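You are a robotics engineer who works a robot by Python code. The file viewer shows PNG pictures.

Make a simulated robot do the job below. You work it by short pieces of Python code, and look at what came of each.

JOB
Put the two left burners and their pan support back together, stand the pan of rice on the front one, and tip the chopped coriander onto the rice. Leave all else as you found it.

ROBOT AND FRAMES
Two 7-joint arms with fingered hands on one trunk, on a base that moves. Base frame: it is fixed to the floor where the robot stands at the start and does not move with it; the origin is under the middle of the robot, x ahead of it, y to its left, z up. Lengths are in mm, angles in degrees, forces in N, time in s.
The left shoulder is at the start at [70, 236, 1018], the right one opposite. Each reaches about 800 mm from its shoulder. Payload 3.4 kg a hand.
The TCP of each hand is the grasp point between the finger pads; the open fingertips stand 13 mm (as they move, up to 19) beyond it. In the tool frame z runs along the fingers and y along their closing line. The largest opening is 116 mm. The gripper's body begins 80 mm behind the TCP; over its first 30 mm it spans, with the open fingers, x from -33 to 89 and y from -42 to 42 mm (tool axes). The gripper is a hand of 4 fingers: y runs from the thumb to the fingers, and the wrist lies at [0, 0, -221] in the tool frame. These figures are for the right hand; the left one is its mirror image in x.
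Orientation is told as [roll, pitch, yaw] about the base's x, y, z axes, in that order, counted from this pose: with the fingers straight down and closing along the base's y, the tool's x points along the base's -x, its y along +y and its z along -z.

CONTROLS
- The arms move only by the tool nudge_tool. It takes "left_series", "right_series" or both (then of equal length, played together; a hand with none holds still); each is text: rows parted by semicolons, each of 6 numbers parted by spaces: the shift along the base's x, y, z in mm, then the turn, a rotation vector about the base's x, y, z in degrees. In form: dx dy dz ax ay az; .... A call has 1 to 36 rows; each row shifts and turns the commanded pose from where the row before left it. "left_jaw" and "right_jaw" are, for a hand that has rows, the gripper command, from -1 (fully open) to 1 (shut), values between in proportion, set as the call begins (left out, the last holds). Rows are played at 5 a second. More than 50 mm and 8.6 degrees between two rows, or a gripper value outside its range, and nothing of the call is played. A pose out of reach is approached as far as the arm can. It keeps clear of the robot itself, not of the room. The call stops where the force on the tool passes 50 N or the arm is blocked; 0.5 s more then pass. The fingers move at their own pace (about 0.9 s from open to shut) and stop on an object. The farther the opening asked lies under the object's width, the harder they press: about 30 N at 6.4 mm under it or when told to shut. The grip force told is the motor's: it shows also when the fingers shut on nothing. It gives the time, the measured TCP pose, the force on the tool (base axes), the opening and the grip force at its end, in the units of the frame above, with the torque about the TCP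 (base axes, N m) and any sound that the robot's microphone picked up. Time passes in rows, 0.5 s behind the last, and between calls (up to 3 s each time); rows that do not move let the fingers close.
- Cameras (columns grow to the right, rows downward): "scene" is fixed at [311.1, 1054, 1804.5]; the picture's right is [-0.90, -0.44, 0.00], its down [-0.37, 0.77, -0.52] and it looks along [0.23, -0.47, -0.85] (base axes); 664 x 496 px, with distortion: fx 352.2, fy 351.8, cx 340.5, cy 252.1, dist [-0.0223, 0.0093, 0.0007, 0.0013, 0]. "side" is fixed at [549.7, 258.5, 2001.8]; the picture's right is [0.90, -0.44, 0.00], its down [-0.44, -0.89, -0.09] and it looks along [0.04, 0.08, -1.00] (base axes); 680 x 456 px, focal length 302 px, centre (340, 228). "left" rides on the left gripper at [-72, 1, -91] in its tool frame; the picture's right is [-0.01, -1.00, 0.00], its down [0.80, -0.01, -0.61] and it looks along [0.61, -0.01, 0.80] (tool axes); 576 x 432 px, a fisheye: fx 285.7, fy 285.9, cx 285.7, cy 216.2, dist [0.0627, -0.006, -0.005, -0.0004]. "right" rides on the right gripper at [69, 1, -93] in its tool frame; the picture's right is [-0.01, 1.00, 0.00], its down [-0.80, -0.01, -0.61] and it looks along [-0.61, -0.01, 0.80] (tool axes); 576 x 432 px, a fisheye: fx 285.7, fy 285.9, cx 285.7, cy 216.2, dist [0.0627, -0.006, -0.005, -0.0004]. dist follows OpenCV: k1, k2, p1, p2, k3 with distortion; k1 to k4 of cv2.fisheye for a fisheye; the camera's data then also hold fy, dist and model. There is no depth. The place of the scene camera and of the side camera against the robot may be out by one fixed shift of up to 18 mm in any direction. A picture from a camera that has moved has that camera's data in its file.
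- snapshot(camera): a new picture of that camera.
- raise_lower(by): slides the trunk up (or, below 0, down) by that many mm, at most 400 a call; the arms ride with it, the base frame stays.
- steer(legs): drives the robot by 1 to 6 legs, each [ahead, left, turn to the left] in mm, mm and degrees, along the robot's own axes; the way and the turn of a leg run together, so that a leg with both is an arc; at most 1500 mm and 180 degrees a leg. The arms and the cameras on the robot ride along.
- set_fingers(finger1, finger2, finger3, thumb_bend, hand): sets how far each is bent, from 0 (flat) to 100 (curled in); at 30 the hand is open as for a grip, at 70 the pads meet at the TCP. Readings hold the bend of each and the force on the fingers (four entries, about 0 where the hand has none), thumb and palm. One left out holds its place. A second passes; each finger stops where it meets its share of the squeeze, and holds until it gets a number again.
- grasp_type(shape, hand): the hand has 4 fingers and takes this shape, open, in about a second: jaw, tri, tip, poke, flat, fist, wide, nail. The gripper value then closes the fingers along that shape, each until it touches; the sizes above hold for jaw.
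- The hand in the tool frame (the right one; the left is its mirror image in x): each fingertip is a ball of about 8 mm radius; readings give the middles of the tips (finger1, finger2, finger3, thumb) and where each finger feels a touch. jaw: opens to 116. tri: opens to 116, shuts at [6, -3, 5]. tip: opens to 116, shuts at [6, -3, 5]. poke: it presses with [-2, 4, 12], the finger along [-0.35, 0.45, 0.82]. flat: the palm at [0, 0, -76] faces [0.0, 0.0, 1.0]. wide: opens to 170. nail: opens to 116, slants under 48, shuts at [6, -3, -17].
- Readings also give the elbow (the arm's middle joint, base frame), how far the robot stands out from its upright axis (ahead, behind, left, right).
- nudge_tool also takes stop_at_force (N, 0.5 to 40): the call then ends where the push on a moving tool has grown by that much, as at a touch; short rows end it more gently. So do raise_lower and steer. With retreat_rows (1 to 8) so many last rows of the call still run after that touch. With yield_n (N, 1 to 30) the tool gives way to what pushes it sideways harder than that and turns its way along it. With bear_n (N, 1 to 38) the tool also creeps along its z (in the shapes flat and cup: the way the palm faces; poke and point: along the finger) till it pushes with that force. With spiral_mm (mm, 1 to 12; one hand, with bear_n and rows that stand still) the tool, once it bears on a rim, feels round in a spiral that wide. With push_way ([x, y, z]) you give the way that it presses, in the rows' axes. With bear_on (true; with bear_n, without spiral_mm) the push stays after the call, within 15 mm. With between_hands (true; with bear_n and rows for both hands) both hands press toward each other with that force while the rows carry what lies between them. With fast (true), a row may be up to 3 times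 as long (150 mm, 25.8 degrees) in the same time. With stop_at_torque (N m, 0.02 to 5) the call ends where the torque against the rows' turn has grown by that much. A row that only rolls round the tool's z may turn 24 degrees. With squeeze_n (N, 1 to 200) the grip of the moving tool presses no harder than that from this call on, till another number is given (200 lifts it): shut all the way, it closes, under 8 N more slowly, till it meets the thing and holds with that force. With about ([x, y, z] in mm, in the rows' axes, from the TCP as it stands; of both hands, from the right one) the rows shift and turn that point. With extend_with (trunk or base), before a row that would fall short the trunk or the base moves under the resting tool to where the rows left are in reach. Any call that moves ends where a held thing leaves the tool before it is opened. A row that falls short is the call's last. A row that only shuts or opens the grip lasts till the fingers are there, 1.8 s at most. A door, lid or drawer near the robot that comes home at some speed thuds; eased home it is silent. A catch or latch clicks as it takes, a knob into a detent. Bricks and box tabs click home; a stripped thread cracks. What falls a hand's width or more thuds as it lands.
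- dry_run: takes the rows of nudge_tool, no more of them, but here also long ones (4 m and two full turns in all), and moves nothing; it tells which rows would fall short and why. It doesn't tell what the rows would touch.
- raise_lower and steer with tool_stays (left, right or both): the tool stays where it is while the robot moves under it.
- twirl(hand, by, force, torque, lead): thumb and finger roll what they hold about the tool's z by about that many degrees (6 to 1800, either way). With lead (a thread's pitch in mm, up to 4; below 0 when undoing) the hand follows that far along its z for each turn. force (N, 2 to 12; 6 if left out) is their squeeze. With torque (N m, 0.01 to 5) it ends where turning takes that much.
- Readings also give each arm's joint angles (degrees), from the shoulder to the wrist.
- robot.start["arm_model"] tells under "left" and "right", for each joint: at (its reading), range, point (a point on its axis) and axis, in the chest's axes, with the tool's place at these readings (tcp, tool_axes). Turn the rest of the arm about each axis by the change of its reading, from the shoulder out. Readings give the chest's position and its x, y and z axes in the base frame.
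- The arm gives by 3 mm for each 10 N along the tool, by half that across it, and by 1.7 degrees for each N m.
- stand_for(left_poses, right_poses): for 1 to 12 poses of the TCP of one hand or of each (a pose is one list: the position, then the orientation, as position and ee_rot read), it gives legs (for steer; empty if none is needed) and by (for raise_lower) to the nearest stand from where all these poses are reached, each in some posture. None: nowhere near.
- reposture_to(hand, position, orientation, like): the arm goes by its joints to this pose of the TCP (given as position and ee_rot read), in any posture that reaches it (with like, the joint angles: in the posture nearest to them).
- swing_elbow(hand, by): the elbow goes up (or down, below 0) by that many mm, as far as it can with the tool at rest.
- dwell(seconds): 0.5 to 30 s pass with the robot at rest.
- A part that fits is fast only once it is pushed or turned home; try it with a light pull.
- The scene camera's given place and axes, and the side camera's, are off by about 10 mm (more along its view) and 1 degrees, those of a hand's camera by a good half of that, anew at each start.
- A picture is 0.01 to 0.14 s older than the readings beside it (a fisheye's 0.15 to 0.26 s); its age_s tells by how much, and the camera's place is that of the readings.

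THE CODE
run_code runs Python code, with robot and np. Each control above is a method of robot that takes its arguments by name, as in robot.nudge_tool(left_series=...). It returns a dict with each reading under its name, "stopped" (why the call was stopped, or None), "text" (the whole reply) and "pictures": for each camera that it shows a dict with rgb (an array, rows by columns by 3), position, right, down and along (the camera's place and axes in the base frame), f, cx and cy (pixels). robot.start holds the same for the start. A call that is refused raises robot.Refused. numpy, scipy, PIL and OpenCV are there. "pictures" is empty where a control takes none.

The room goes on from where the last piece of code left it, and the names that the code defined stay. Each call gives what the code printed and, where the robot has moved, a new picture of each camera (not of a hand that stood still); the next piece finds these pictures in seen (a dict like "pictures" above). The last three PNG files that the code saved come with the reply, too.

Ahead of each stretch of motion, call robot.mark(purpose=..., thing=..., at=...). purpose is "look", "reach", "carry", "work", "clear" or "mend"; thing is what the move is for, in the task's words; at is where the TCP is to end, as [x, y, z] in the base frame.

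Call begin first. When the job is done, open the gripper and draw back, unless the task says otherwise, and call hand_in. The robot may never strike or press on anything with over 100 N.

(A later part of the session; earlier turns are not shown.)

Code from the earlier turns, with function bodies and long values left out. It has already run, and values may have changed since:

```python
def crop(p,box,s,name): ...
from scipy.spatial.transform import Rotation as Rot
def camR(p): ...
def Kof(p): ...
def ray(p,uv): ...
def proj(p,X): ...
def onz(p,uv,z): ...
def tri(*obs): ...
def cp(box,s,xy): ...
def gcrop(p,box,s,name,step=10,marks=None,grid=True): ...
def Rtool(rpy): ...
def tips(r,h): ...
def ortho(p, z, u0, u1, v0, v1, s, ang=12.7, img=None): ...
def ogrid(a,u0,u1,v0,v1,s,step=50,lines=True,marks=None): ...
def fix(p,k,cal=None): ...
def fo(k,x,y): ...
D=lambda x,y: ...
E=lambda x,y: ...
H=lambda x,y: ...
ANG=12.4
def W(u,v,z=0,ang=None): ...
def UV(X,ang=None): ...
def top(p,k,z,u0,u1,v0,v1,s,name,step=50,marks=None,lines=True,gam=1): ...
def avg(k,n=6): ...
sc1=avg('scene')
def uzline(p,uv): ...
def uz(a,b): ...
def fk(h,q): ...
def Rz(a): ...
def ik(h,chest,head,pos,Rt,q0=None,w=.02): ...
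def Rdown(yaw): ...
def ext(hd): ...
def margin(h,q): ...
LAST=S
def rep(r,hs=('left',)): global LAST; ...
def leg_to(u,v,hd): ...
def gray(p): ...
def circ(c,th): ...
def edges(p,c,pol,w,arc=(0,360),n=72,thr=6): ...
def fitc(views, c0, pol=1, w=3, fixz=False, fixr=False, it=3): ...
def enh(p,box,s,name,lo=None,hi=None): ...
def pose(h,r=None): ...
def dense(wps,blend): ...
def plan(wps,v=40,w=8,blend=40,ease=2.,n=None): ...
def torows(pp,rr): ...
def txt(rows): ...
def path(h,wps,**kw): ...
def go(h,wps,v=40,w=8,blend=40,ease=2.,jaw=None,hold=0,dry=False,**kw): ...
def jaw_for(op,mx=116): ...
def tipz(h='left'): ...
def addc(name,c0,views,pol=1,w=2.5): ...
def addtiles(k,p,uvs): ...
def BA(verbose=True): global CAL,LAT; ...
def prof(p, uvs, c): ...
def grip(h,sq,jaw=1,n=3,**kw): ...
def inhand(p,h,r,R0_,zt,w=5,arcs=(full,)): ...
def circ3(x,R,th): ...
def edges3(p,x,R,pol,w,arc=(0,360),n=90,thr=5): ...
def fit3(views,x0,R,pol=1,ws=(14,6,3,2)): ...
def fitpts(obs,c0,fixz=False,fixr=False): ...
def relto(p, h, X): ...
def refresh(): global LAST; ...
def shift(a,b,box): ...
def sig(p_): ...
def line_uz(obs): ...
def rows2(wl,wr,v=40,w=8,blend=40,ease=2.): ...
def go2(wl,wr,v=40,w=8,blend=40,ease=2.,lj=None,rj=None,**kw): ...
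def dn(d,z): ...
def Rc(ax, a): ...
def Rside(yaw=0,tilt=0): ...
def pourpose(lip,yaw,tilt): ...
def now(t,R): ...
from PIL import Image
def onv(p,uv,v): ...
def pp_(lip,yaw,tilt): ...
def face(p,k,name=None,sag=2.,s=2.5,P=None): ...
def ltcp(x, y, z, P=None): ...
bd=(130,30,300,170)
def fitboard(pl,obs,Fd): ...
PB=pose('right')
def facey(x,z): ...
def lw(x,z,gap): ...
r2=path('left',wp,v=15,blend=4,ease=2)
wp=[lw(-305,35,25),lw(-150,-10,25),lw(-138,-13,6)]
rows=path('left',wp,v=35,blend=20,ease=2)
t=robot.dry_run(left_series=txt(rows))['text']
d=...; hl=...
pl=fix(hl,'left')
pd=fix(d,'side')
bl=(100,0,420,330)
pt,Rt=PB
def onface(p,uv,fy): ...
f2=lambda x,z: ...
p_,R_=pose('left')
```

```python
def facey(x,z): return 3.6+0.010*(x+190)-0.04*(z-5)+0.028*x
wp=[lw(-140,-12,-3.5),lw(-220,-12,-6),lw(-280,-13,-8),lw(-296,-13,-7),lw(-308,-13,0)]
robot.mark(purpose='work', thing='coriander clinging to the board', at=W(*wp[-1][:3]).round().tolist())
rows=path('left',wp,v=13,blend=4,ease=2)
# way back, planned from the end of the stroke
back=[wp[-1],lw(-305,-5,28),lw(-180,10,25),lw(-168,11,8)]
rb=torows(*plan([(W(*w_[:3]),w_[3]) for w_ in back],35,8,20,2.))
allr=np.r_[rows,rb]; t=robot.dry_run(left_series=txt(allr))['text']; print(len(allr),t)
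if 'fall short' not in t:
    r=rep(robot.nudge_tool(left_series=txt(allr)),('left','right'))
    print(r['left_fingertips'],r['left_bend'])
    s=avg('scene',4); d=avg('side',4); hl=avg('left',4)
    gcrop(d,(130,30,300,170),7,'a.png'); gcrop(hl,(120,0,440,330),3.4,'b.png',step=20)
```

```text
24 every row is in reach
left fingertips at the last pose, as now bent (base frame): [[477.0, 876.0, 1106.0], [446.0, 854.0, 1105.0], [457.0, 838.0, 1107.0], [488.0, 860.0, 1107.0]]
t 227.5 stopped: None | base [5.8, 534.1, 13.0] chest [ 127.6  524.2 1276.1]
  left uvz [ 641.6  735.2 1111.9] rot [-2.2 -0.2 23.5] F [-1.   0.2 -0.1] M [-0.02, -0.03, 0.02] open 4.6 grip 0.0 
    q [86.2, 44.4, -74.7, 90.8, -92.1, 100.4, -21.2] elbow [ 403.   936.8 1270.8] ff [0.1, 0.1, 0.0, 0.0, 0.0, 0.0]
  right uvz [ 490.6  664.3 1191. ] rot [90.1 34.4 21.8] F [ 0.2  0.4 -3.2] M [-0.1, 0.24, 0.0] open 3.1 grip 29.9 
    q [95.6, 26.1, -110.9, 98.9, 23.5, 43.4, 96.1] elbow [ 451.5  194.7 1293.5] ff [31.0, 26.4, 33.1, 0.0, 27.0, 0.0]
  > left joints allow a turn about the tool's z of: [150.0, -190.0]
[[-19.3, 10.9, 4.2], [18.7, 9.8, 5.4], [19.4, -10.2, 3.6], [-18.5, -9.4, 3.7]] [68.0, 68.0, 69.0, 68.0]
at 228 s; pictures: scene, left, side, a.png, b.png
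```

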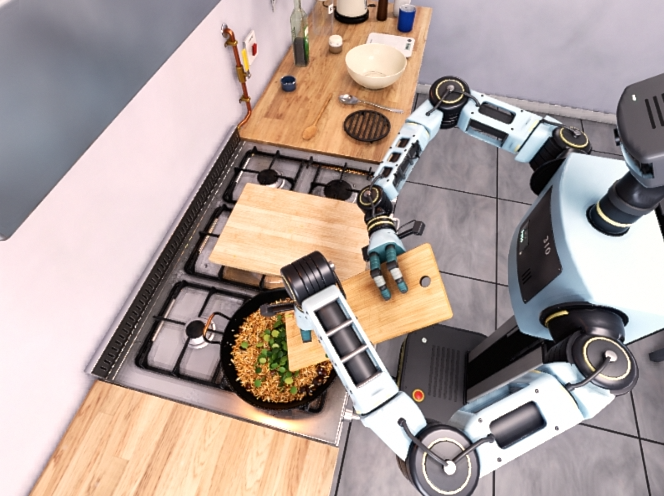

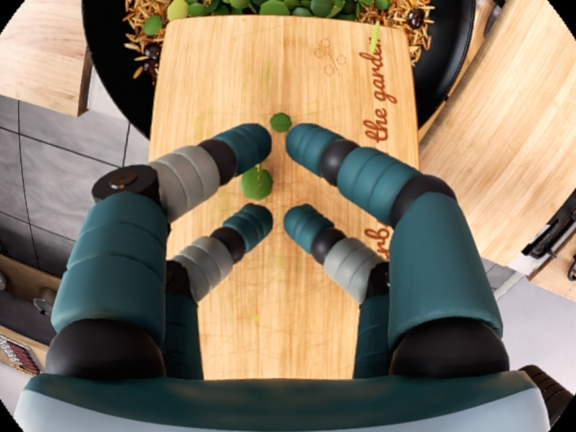

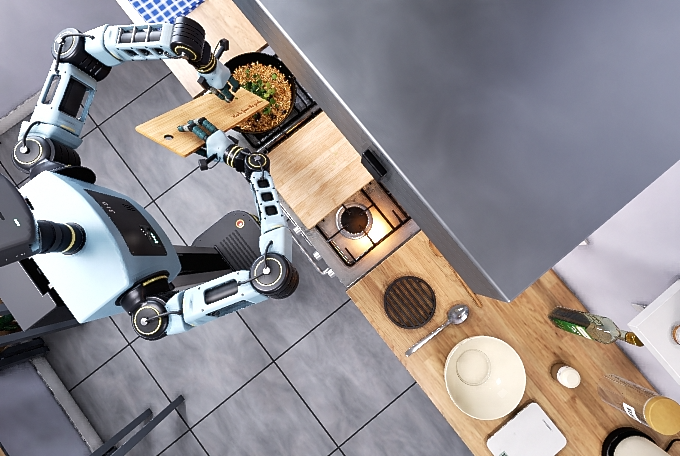

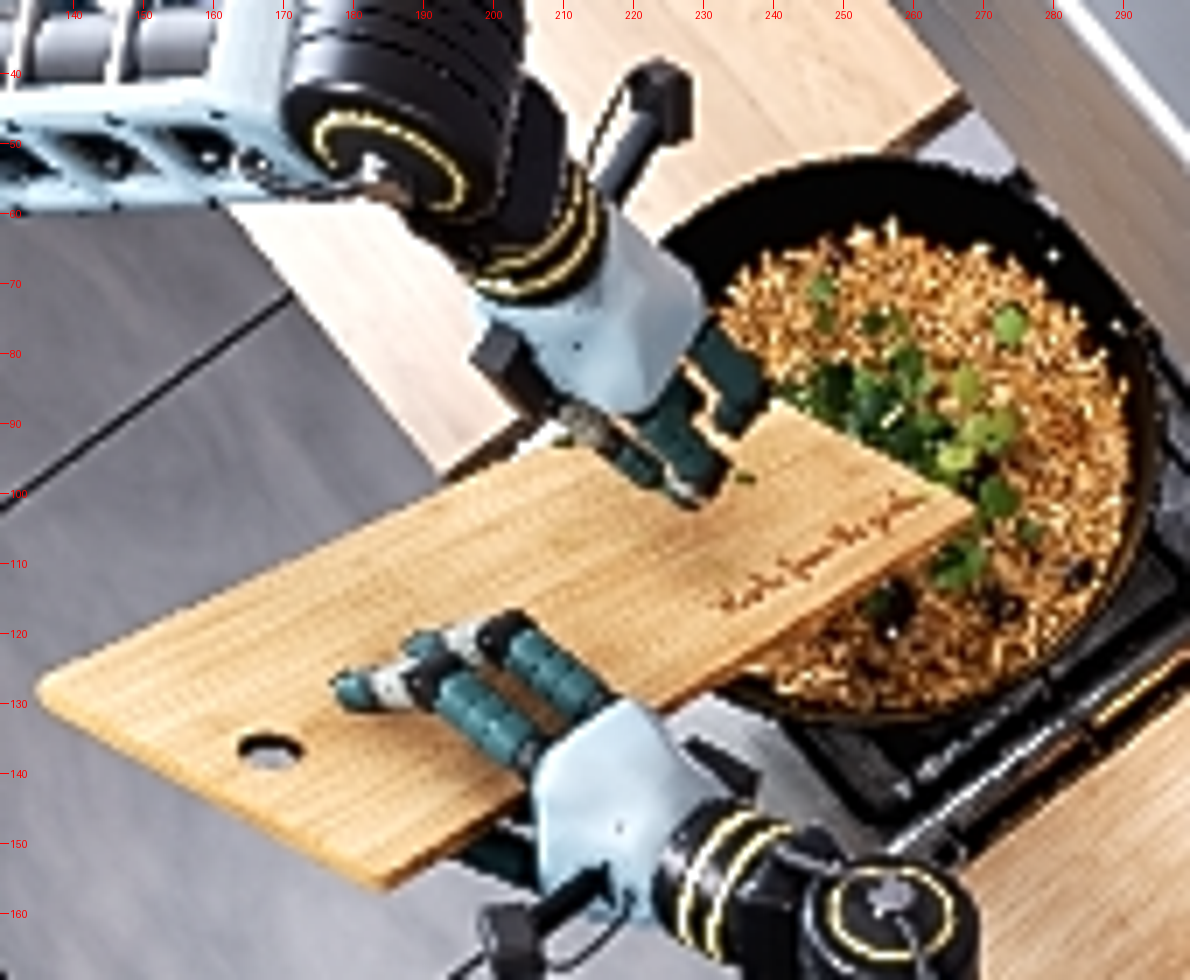

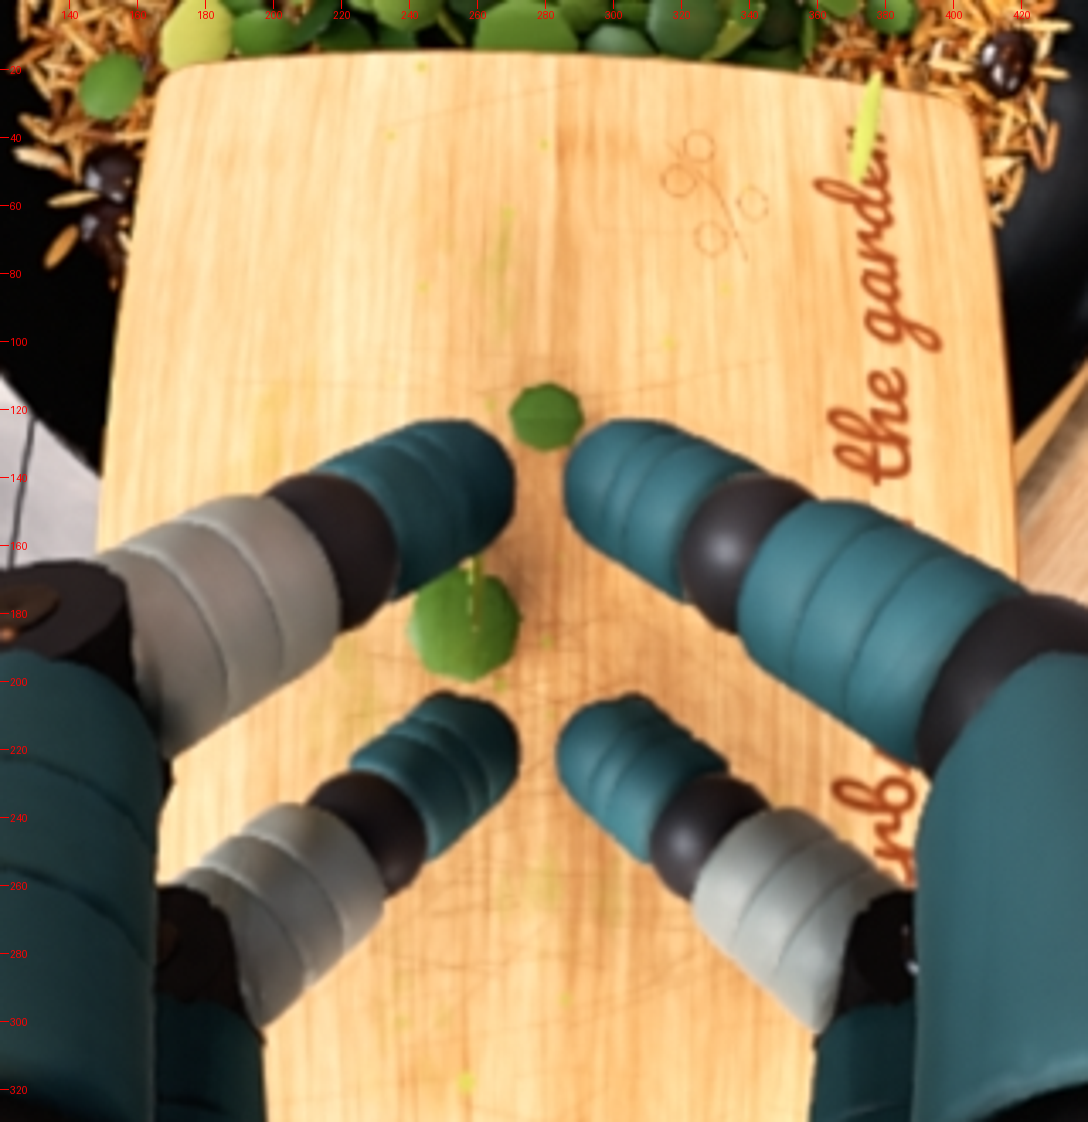

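```python
wp=[lw(-171,12.5,-4.5),lw(-225,12,-6.5),lw(-280,12,-8.5),lw(-296,12,-7.5),lw(-308,12,0),lw(-312,14,22)]
robot.mark(purpose='work', thing='coriander clinging to the board', at=W(*wp[-1][:3]).round().tolist())
rows=path('left',wp,v=13,blend=4,ease=2)
t=robot.dry_run(left_series=txt(rows))['text']; print(len(rows),t)
if 'fall short' not in t:
    r=rep(robot.nudge_tool(left_series=txt(rows)),('left','right'))
    s=avg('scene',4); d=avg('side',4); hl=avg('left',4)
    gcrop(d,(130,30,300,170),7,'a.png'); gcrop(hl,(60,0,520,380),2.6,'b.png',step=20)
```

```text
16 every row is in reach
left fingertips at the last pose, as now bent (base frame): [[574.0, 949.0, 1031.0], [543.0, 927.0, 1031.0], [555.0, 911.0, 1032.0], [586.0, 933.0, 1032.0]]
t 231.4 stopped: None | base [5.8, 534.1, 13.0] chest [ 128.  524. 1276.]
  left uvz [ 751.3  788.6 1036.5] rot [-2.2  0.1 22.9] F [-1.3 -0.1  0.6] M [0.01, 0.03, 0.01] open 4.9 grip 0.0 
    q [83.7, 26.4, -78.7, 45.1, -98.3, 90.6, -49.6] elbow [ 447.2  859.2 1254.1] ff [0.0, 0.0, 0.0, 0.0, 0.0, 0.0]
  right uvz [ 490.4  664.1 1191.1] rot [90.1 34.4 21.8] F [-0.1  0.5 -4. ] M [-0.12, 0.24, 0.02] open 3.1 grip 30.0 
    q [95.7, 26.1, -110.9, 99.1, 23.5, 43.3, 96.0] elbow [ 453.7  195.4 1293.7] ff [31.0, 26.6, 33.1, 0.0, 27.3, 0.0]
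  > left joints allow a turn about the tool's z of: [120.0, -220.0]
at 231 s; pictures: scene, left, side, a.png, b.png
```

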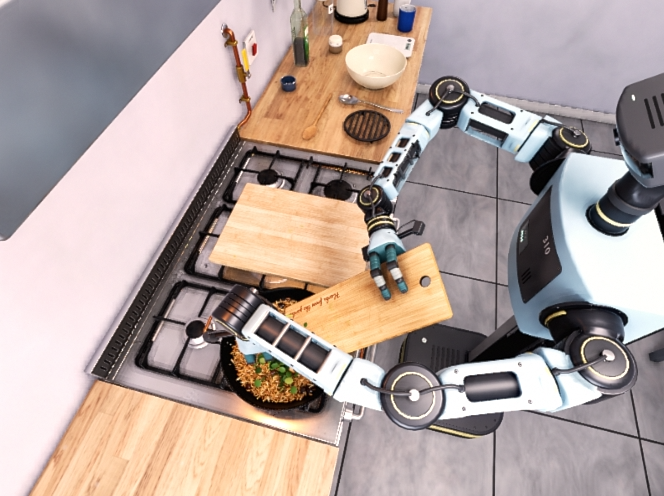

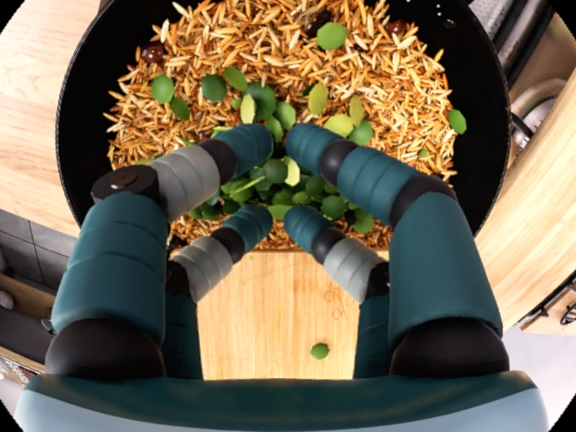

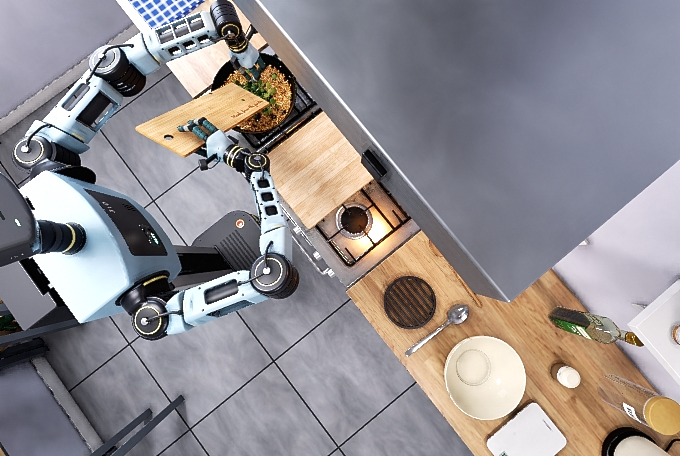

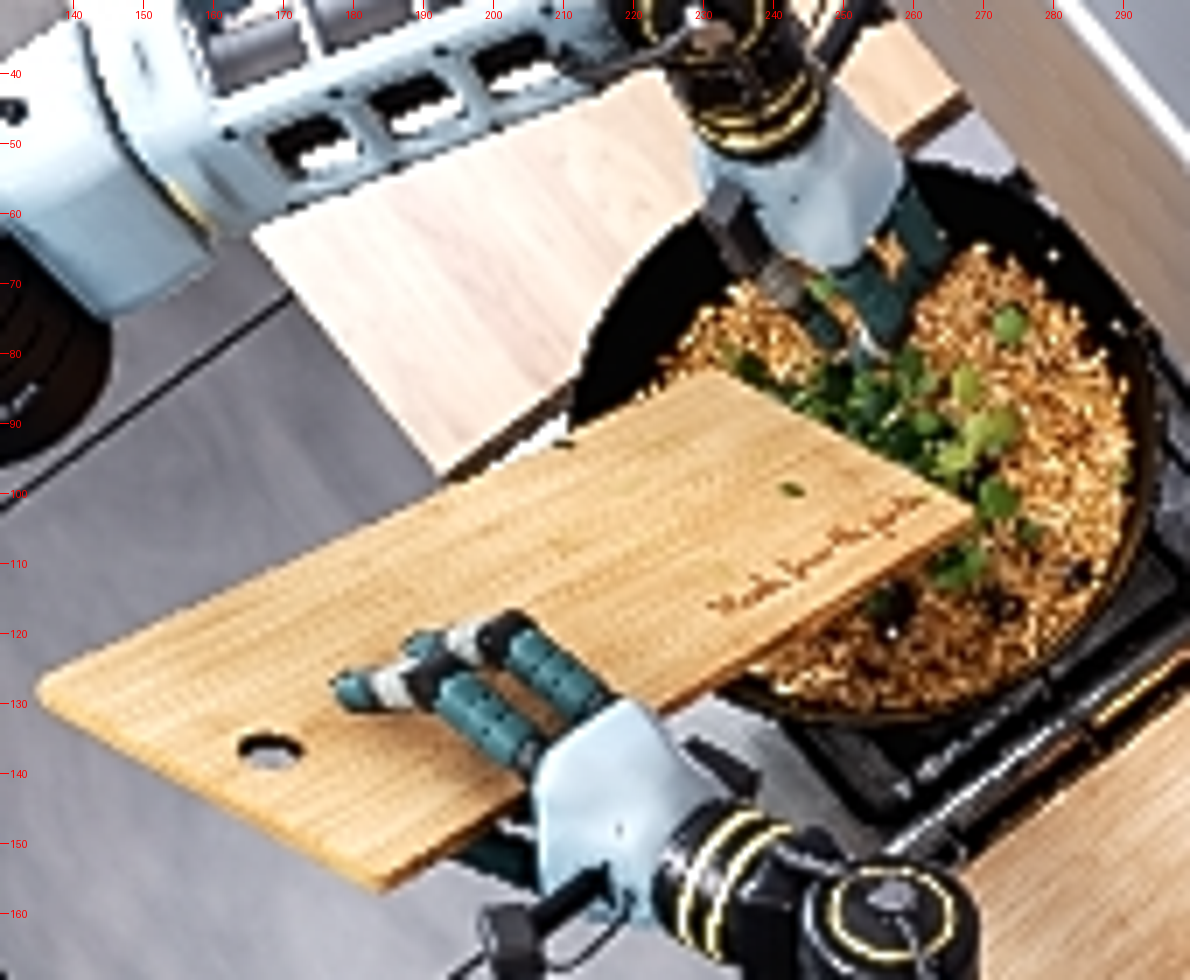

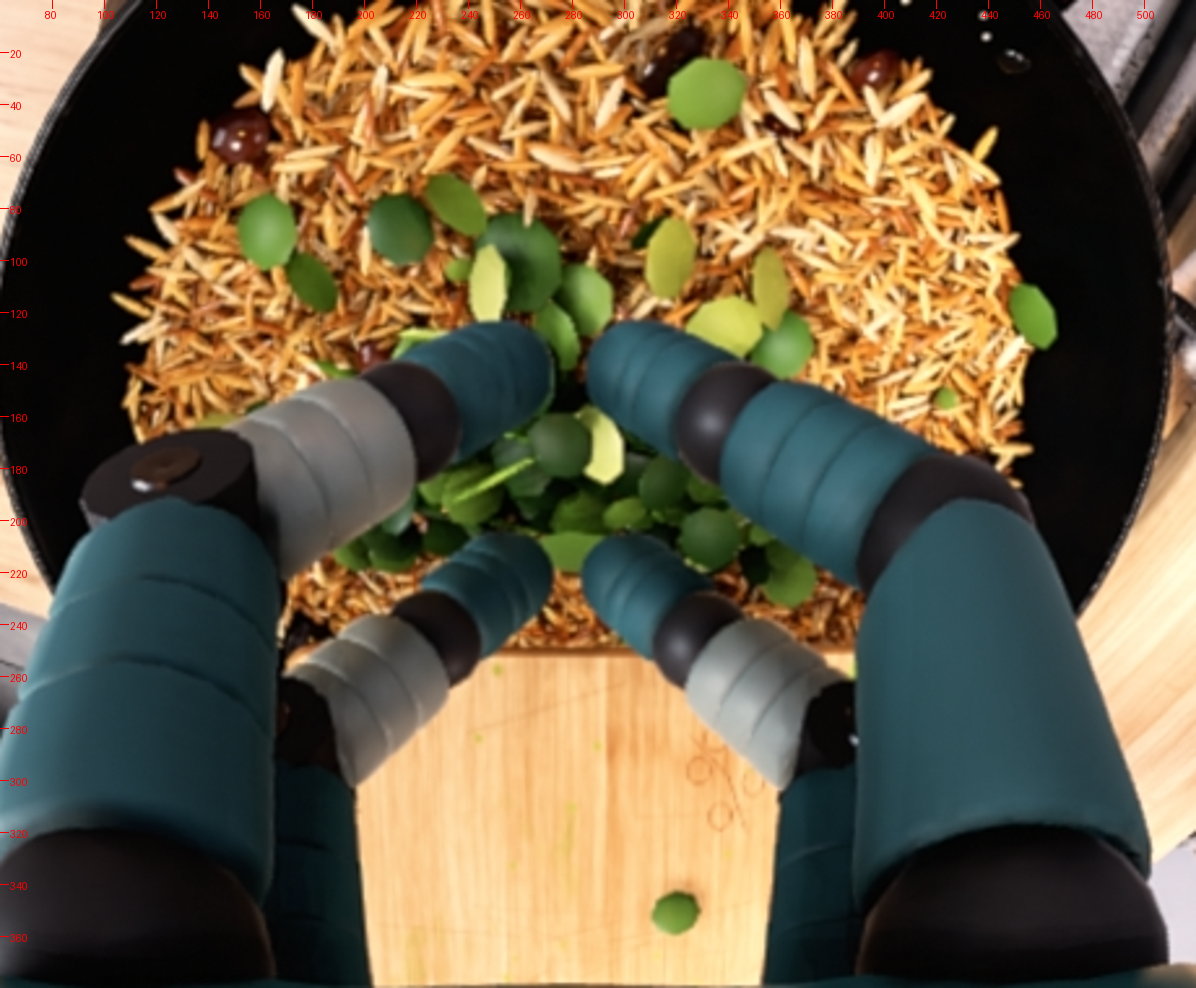

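```python
LIP=np.array([-292,-13,3.])
Rset=Rc('u',1.2)@Rside(0.6,-2.6)
wr=[pp_((716,742,1032),20,25),pp_((765,635,1038),10,8),(503,512,1010,Rside(1.5,-2)),(506,502.5,985,Rset),(506,502.5,960,Rset)]
rr=path('right',wr,v=26,w=4,blend=25,ease=3.5)
rr=np.r_[np.zeros((1,6)),rr]
p_,R_=pose('left')
rl=torows(*plan([(p_,R_),(W(760,800,1085),R_),(W(690,805,1095),Rdown(16)),(W(500,730,1065),Rdown(5))],30,8,40,2.5,n=len(rr)))
print(len(rr),robot.dry_run(left_series=txt(rl),right_series=txt(rr))['text'])
Pl=p_.copy(); P,R=pose('right')
gx,gz=np.meshgrid(np.linspace(-295,92,30),np.linspace(-71,81,9)); Bp=np.c_[gx.ravel(),4+0.055*gx.ravel(),gz.ravel()]
for ra,rb in zip(rl,rr):
    Pl=Pl+ra[:3]; P=P+rb[:3]; R=Rot.from_rotvec(np.radians(rb[3:])).as_matrix()@R
    Bw=P+Bp@R.T
    dmin=[np.linalg.norm(Bw-(Pl+[0,0,h_]),axis=1).min().round() for h_ in (-5,60,140,220)]
    Bu=np.array([UV(x) for x in Bw]); rim=np.abs(np.hypot(Bu[:,0]-717,Bu[:,1]-761)-147)<12
    print(UV(Pl).round(0),UV(P).round(0),'lip',UV(P+R@LIP).round(0),dmin,'over rim',(Bu[rim,2].min()-8-990).round() if rim.any() else None)
print(UV(Rset@np.array([0,-0.04,1.]))*100, UV(Rset@np.array([-1,-0.055,0.]))*100)
```

```text
18 every row is in reach
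left fingertips at the last pose, as now bent (base frame): [[346.0, 834.0, 1061.0], [310.0, 822.0, 1060.0], [316.0, 803.0, 1061.0], [352.0, 815.0, 1061.0]]
right fingertips at the last pose, as now bent (base frame): [[366.0, 601.0, 970.0], [404.0, 609.0, 970.0], [404.0, 610.0, 953.0], [367.0, 601.0, 953.0]]
[ 752.  789. 1040.] [ 490.  664. 1191.] lip [ 706.  754. 1015.] [np.float64(57.0), np.float64(101.0), np.float64(164.0), np.float64(227.0)] over rim 98.0
[ 754.  792. 1052.] [ 489.  663. 1190.] lip [ 707.  753. 1016.] [np.float64(64.0), np.float64(111.0), np.float64(174.0), np.float64(238.0)] over rim 98.0
[ 755.  797. 1071.] [ 486.  661. 1185.] lip [ 709.  751. 1019.] [np.float64(75.0), np.float64(126.0), np.float64(191.0), np.float64(256.0)] over rim 97.0
[ 742.  801. 1085.] [ 481.  657. 1178.] lip [ 712.  748. 1024.] [np.float64(72.0), np.float64(127.0), np.float64(194.0), np.float64(262.0)] over rim 90.0
[ 723.  803. 1090.] [ 476.  647. 1165.] lip [ 717.  739. 1028.] [np.float64(63.0), np.float64(120.0), np.float64(190.0), np.float64(260.0)] over rim 80.0
[ 703.  802. 1092.] [ 475.  638. 1153.] lip [ 727.  723. 1032.] [np.float64(50.0), np.float64(109.0), np.float64(181.0), np.float64(254.0)] over rim 74.0
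[ 683.  799. 1092.] [ 477.  624. 1138.] lip [ 738.  703. 1033.] [np.float64(51.0), np.float64(105.0), np.float64(177.0), np.float64(251.0)] over rim 35.0
[ 664.  794. 1091.] [ 479.  610. 1123.] lip [ 748.  681. 1035.] [np.float64(61.0), np.float64(107.0), np.float64(177.0), np.float64(250.0)] over rim 37.0
[ 645.  787. 1088.] [ 481.  597. 1108.] lip [ 757.  659. 1036.] [np.float64(75.0), np.float64(112.0), np.float64(178.0), np.float64(251.0)] over rim 38.0
[ 626.  780. 1085.] [ 483.  583. 1092.] lip [ 765.  636. 1038.] [np.float64(90.0), np.float64(121.0), np.float64(183.0), np.float64(255.0)] over rim 40.0
[ 608.  773. 1082.] [ 487.  566. 1073.] lip [ 773.  609. 1031.] [np.float64(109.0), np.float64(138.0), np.float64(198.0), np.float64(268.0)] over rim 33.0
[ 589.  765. 1079.] [ 492.  549. 1053.] lip [ 781.  583. 1023.] [np.float64(127.0), np.float64(156.0), np.float64(214.0), np.float64(282.0)] over rim 26.0
[ 571.  758. 1076.] [ 497.  533. 1034.] lip [ 788.  556. 1016.] [np.float64(144.0), np.float64(174.0), np.float64(231.0), np.float64(298.0)] over rim 19.0
[ 552.  751. 1073.] [ 501.  518. 1016.] lip [ 793.  529. 1012.] [np.float64(158.0), np.float64(189.0), np.float64(246.0), np.float64(313.0)] over rim 16.0
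[ 533.  743. 1070.] [505. 506. 993.] lip [797. 513. 992.] [np.float64(170.0), np.float64(205.0), np.float64(264.0), np.float64(332.0)] over rim None
[ 515.  736. 1067.] [506. 503. 975.] lip [798. 509. 975.] [np.float64(173.0), np.float64(212.0), np.float64(273.0), np.float64(343.0)] over rim None
[ 504.  731. 1066.] [506. 503. 964.] lip [798. 509. 964.] [np.float64(174.0), np.float64(215.0), np.float64(279.0), np.float64(349.0)] over rim None
[ 500.  730. 1065.] [506. 503. 960.] lip [798. 509. 960.] [np.float64(174.0), np.float64(217.0), np.float64(281.0), np.float64(351.0)] over rim None
[ -0.9 100.1  -1.9] [100.1   1.1  -0.9]
at 231 s; pictures: scene, side
```

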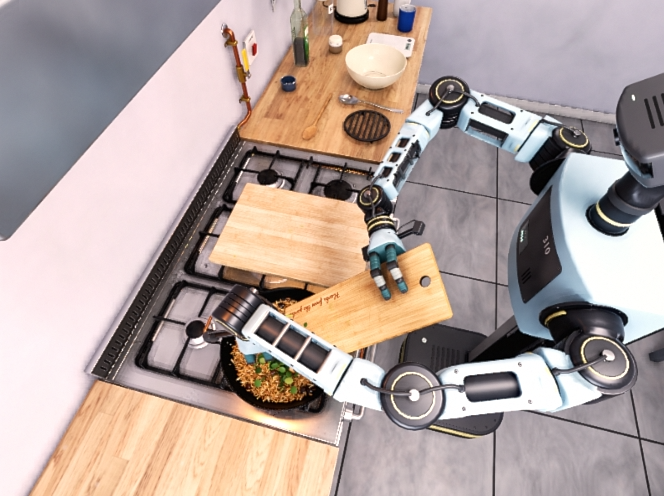

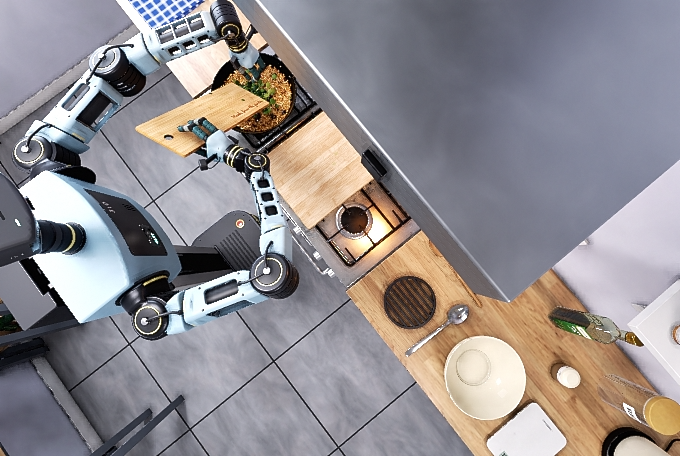

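```python
wr=[pp_((716,742,1032),20,25),pp_((765,635,1042),10,8),(503,510,1020,Rside(1.0,-2)),(506,502.5,990,Rset),(506,502.5,968,Rset)]
rr=path('right',wr,v=25,w=4,blend=25,ease=3.5)
rr=np.r_[np.zeros((1,6)),rr]; rr[-1,2]-=2.; rr=np.r_[rr,[[0,0,-3.5,0,0,0],[0,0,-2,0,0,0],[0,0,-1,0,0,0]]]
rl=torows(*plan([(p_,R_),(W(760,802,1095),R_),(W(690,810,1105),Rdown(16)),(W(490,720,1060),Rdown(5))],30,8,40,2.5,n=len(rr)))
t=robot.dry_run(left_series=txt(rl),right_series=txt(rr))['text']; print(len(rr),t, rr[-7:,2].round(1))
if 'fall short' not in t:
    robot.mark(purpose='carry', thing='herb board', at=W(506,502.5,959.5).round().tolist())
    r=rep(robot.nudge_tool(left_series=txt(rl),right_series=txt(rr)),('left','right'))
    s=avg('scene',4); d=avg('side',4)
    top(d,'side',963.5,380,900,380,940,1.9,'a.png',step=50,lines=False)
```

```text
22 every row is in reach
left fingertips at the last pose, as now bent (base frame): [[339.0, 822.0, 1055.0], [302.0, 811.0, 1054.0], [308.0, 792.0, 1055.0], [345.0, 803.0, 1055.0]]
right fingertips at the last pose, as now bent (base frame): [[366.0, 600.0, 970.0], [403.0, 609.0, 970.0], [404.0, 609.0, 953.0], [367.0, 601.0, 953.0]] [-21.7 -16.6 -10.1  -5.4  -3.5  -2.   -1. ]
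t 237.2 stopped: None | base [5.8, 534.1, 13.0] chest [ 124.3  523.6 1275.3]
  left uvz [ 490.3  718.7 1059.4] rot [0.  0.  5.1] F [0.3 0.  0.9] M [-0.0, -0.01, 0.01] open 4.9 grip 0.0 
    q [79.8, 60.9, -77.8, 129.6, -91.9, 95.5, -17.4] elbow [ 340.   985.5 1251.7] ff [0.1, 0.1, 0.0, 0.1, 0.1, 0.1]
  right uvz [506.6 502.8 961.3] rot [90.9 -2.9  0.7] F [-0.1  0.1 -2. ] M [-0.06, 0.02, 0.01] open 3.1 grip 29.7 
    q [56.2, 48.7, -105.5, 91.6, 14.0, 49.8, 32.2] elbow [ 358.8  102.9 1155.1] ff [28.5, 28.9, 30.6, 0.1, 29.2, 0.0]
  > left joints allow a turn about the tool's z of: [150.0, -190.0]
  > right joints allow a turn about the tool's z of: [160.0, -250.0]
at 237 s; pictures: scene, right, left, side, a.png
```

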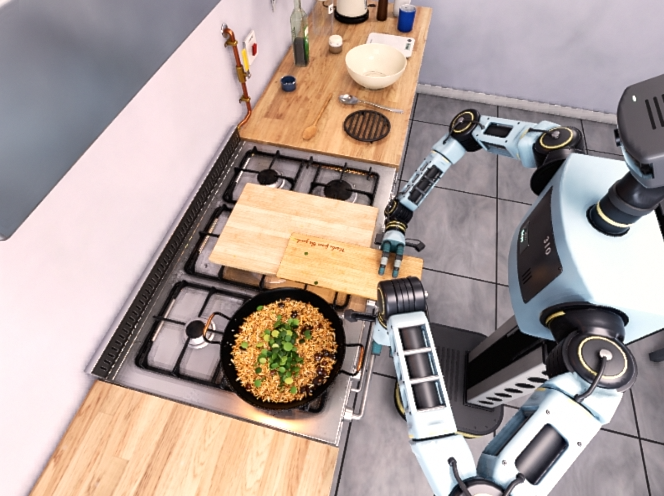

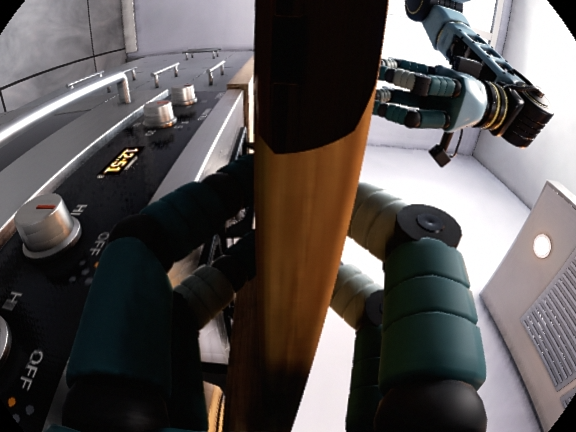

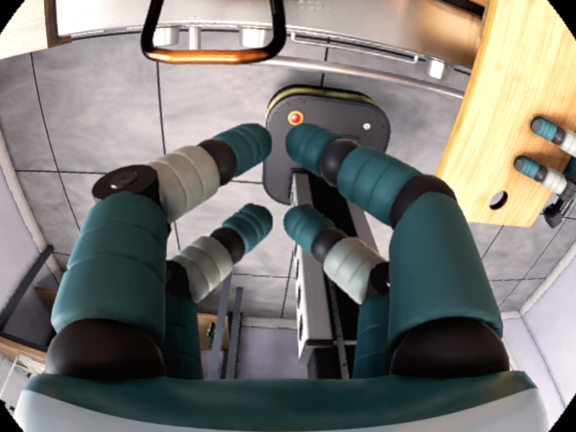

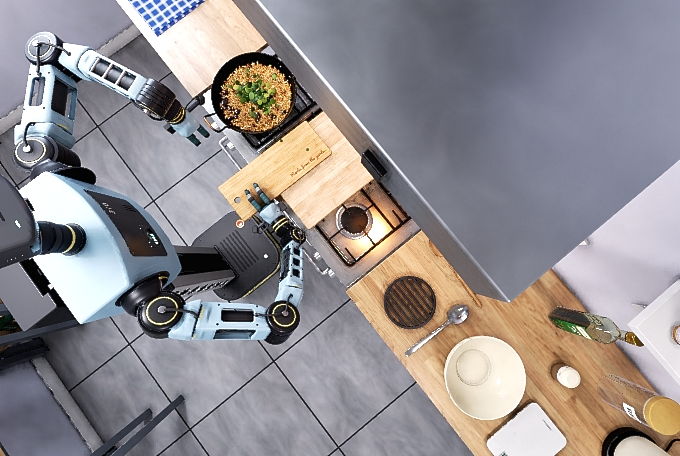

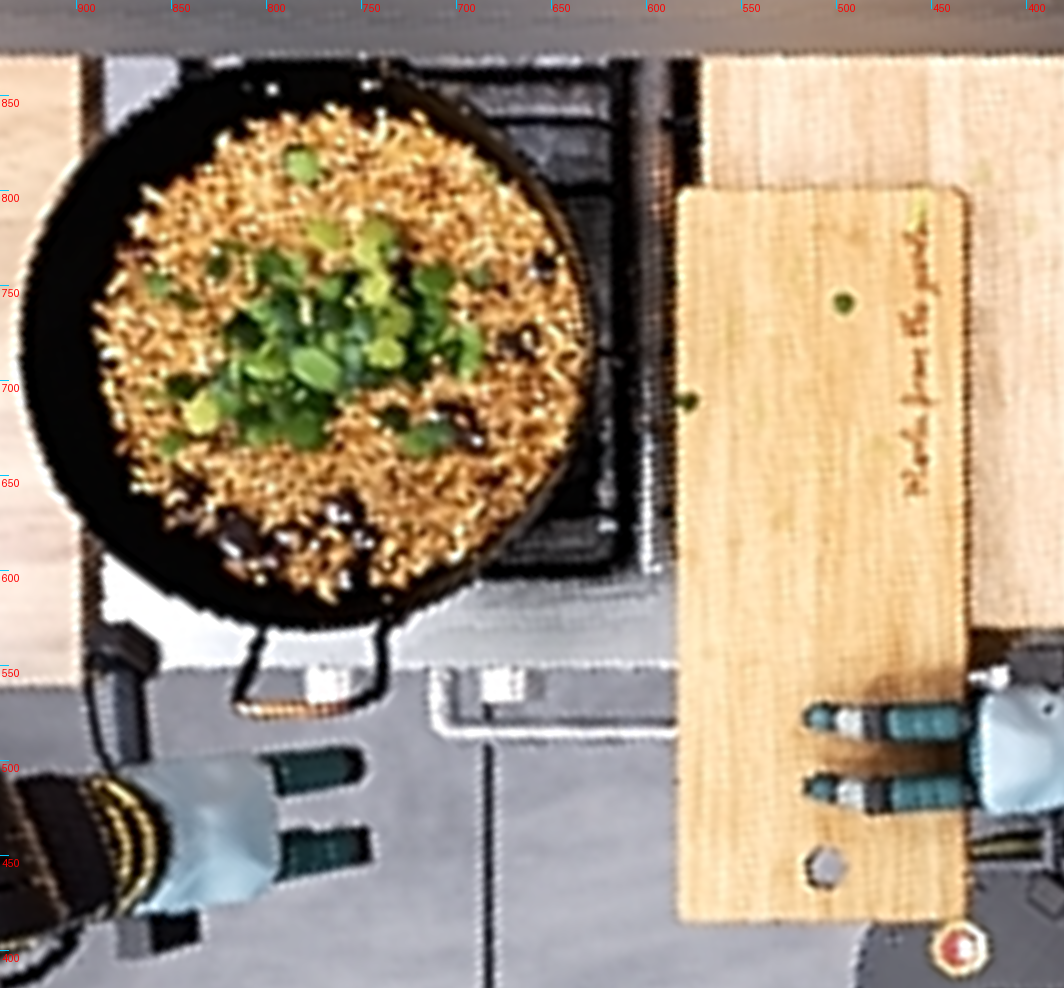

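```python
p_,R_=pose('right'); u0=UV(p_)
r0=np.array([[0,0,-1.5,0,0,0],[0,0,0,0,0,0],[0,0,0,0,0,0]],float)
r1=torows(*plan([(p_+[0,0,-1.5],R_),(W(506,400,960),Rside()),(W(440,290,1030),Rside(-15,0))],28,8,30,2.))
rr=np.r_[r0,r1]
pl_,Rl_=pose('left')
rl=torows(*plan([(pl_,Rl_),(W(440,600,1030),Rdown(2)),(W(378,507,1005),Rdown(0)),(W(378,507,971),Rdown(0))],30,8,25,2.5,n=len(rr)))
t=robot.dry_run(left_series=txt(rl),right_series=txt(rr))['text']; print(len(rr),t)
print(np.c_[np.array([UV(x) for x in np.cumsum(rl[:,:3],0)])+UV(pl_), np.array([UV(x) for x in np.cumsum(rr[:,:3],0)])+u0].round(0))
if 'fall short' not in t:
    robot.mark(purpose='clear', thing='herb board', at=W(440,290,1030).round().tolist())
    r=rep(robot.nudge_tool(left_series=txt(rl),right_series=txt(rr),right_jaw=jaw_for(36),left_jaw=jaw_for(36)),('left','right'))
    print(r['left_fingertips'])
    hl=avg('left',3); hr=avg('right',3)
    top(hl,'left',963.3,360,520,400,620,5,'a.png',step=10,lines=False)
```

```text
14 every row is in reach
left fingertips at the last pose, as now bent (base frame): [[276.0, 590.0, 967.0], [239.0, 582.0, 966.0], [243.0, 562.0, 967.0], [280.0, 570.0, 967.0]]
right fingertips at the last pose, as now bent (base frame): [[348.0, 384.0, 1039.0], [386.0, 382.0, 1037.0], [386.0, 382.0, 1020.0], [348.0, 384.0, 1022.0]]
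[[ 488.  714. 1058.  507.  503.  960.]
 [ 483.  702. 1055.  507.  503.  960.]
 [ 474.  680. 1050.  507.  503.  960.]
 [ 465.  659. 1045.  507.  496.  960.]
 [ 456.  638. 1039.  506.  475.  960.]
 [ 447.  617. 1034.  506.  448.  960.]
 [ 437.  596. 1029.  506.  421.  960.]
 [ 424.  576. 1024.  500.  395.  966.]
 [ 411.  557. 1018.  489.  372.  978.]
 [ 399.  538. 1013.  477.  352.  991.]
 [ 386.  519. 1007.  465.  331. 1004.]
 [ 378.  507.  990.  452.  311. 1017.]
 [ 378.  507.  976.  443.  295. 1027.]
 [ 378.  507.  971.  440.  290. 1030.]]
t 241.5 stopped: None | base [5.8, 534.1, 13.0] chest [ 124.7  520.7 1275.3]
  left uvz [377.8 505.6 970.6] rot [0.  0.1 0. ] F [ 0.4 -0.5  0.8] M [0.01, -0.0, 0.01] open 36.5 grip 0.0 
    q [71.4, 14.7, -93.8, 123.9, -109.7, 93.0, 18.7] elbow [ 443.7  804.3 1187.6] ff [0.1, 0.0, 0.1, 0.1, 0.0, 0.1]
  right uvz [ 440.8  290.  1028.4] rot [ 89.9   0.3 -15.3] F [-0.4  0.1  0.3] M [-0.01, 0.0, 0.01] open 36.3 grip 0.0 
    q [54.3, 94.7, -106.5, 112.1, 12.2, 63.0, 33.4] elbow [ 195.5   11.1 1263.1] ff [0.0, 0.1, 0.1, 0.0, 0.0, 0.0]
  > left joints allow a turn about the tool's z of: [190.0, -160.0]
  > right joints allow a turn about the tool's z of: [140.0, -200.0]
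[[-19.6, 25.9, 5.5], [19.0, 26.3, 5.5], [19.7, -26.4, 4.8], [-19.6, -25.6, 3.9]]
at 242 s; pictures: scene, right, left, side, a.png
```

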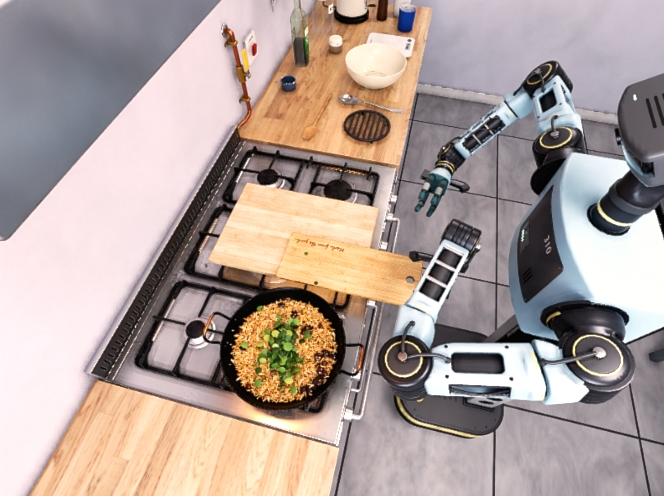

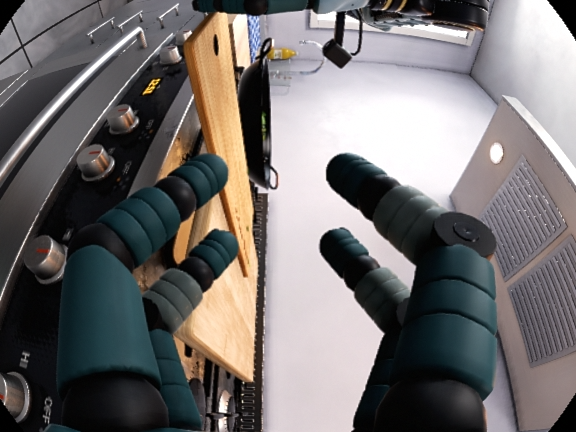

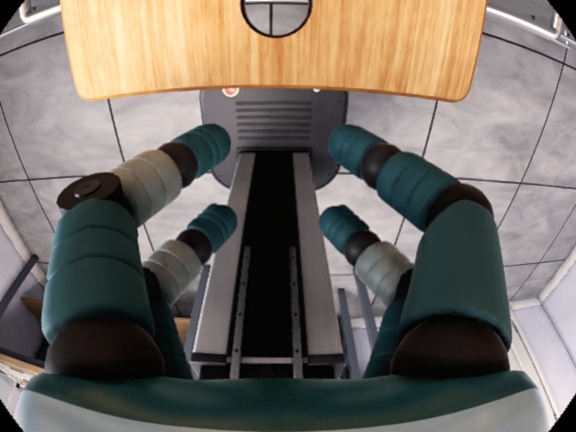

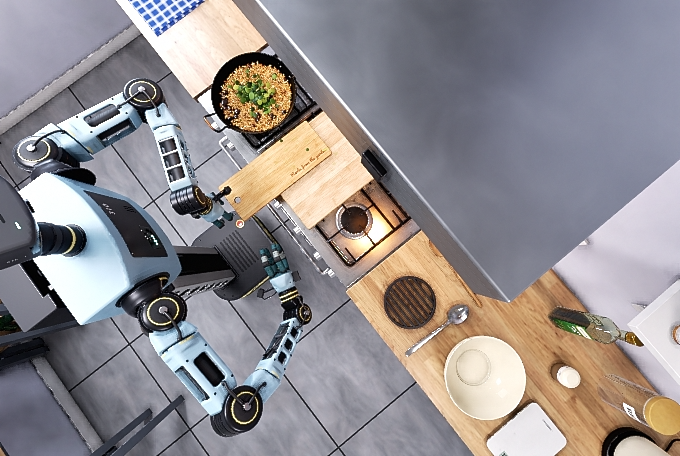

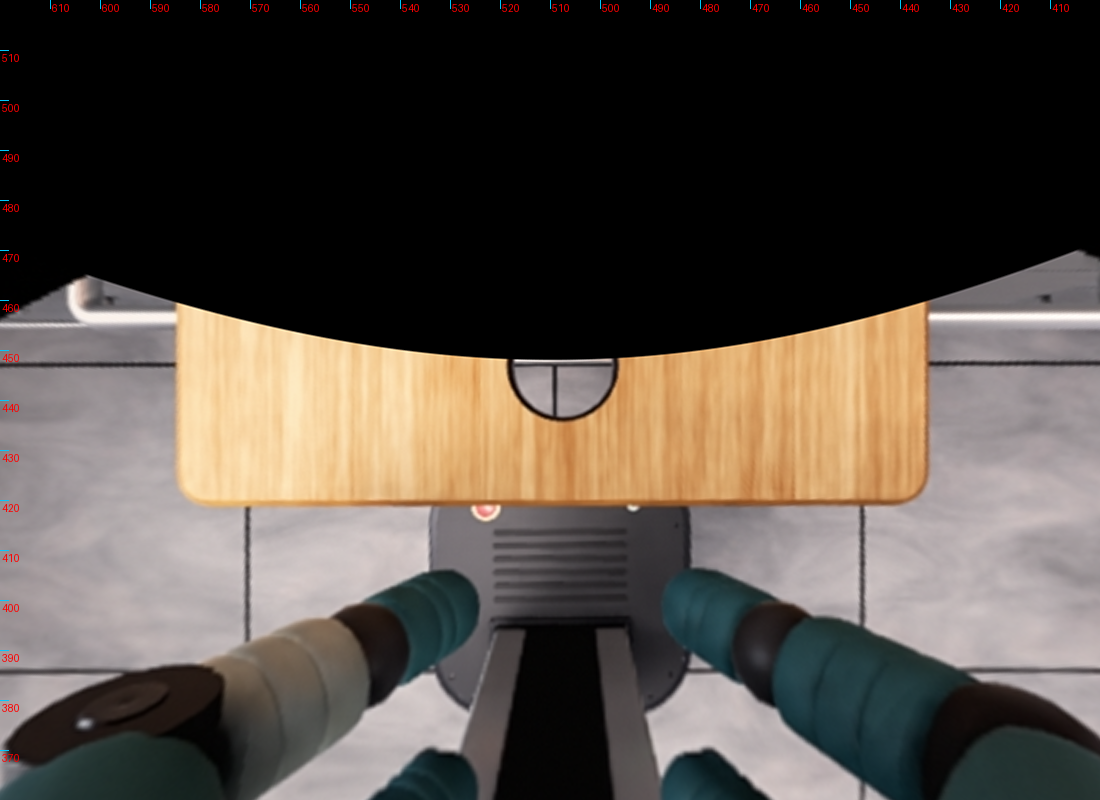

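```python
p=UV(pose('left')[0])
robot.mark(purpose='work', thing='herb board', at=W(582,505.5,971).round().tolist())
wp=[(392,507.5,970.6,0),(500,506.5,970.8,0),(583,505.5,971.2,0)]
rows=path('left',wp,v=15,blend=5,ease=3)
t=robot.dry_run(left_series=txt(rows))['text']; print(len(rows),t)
if 'fall short' not in t:
    r=rep(robot.nudge_tool(left_series=txt(rows)))
    s=avg('scene',4); hl=avg('left',3)
    a1=ortho(fix(s,'scene'),963.5,540,1040,240,640,1.6,ANG); a0=ortho(fix(sc1,'scene'),963.5,540,1040,240,640,1.6,ANG)
    Image.fromarray(np.concatenate([a0,a1],1)).save('a.png')
```

```text
17 every row is in reach
left fingertips at the last pose, as now bent (base frame): [[473.0, 649.0, 966.0], [436.0, 641.0, 966.0], [447.0, 590.0, 966.0], [484.0, 599.0, 967.0]]
t 245.6 stopped: None | base [5.8, 534.1, 13.0] chest [ 124.8  520.5 1275.3]
  left uvz [581.9 505.4 971.4] rot [0.  0.1 0. ] F [-1.2 -0.3 -0.8] M [-0.01, 0.02, 0.02] open 35.6 grip 0.1 
    q [76.7, 11.0, -88.2, 82.9, -102.9, 87.6, -18.5] elbow [ 457.1  788.  1214.2] ff [0.9, 0.1, 0.0, 0.1, 0.4, 0.0]
  > left joints allow a turn about the tool's z of: [150.0, -210.0]
at 246 s; pictures: scene, left, side, a.png
```

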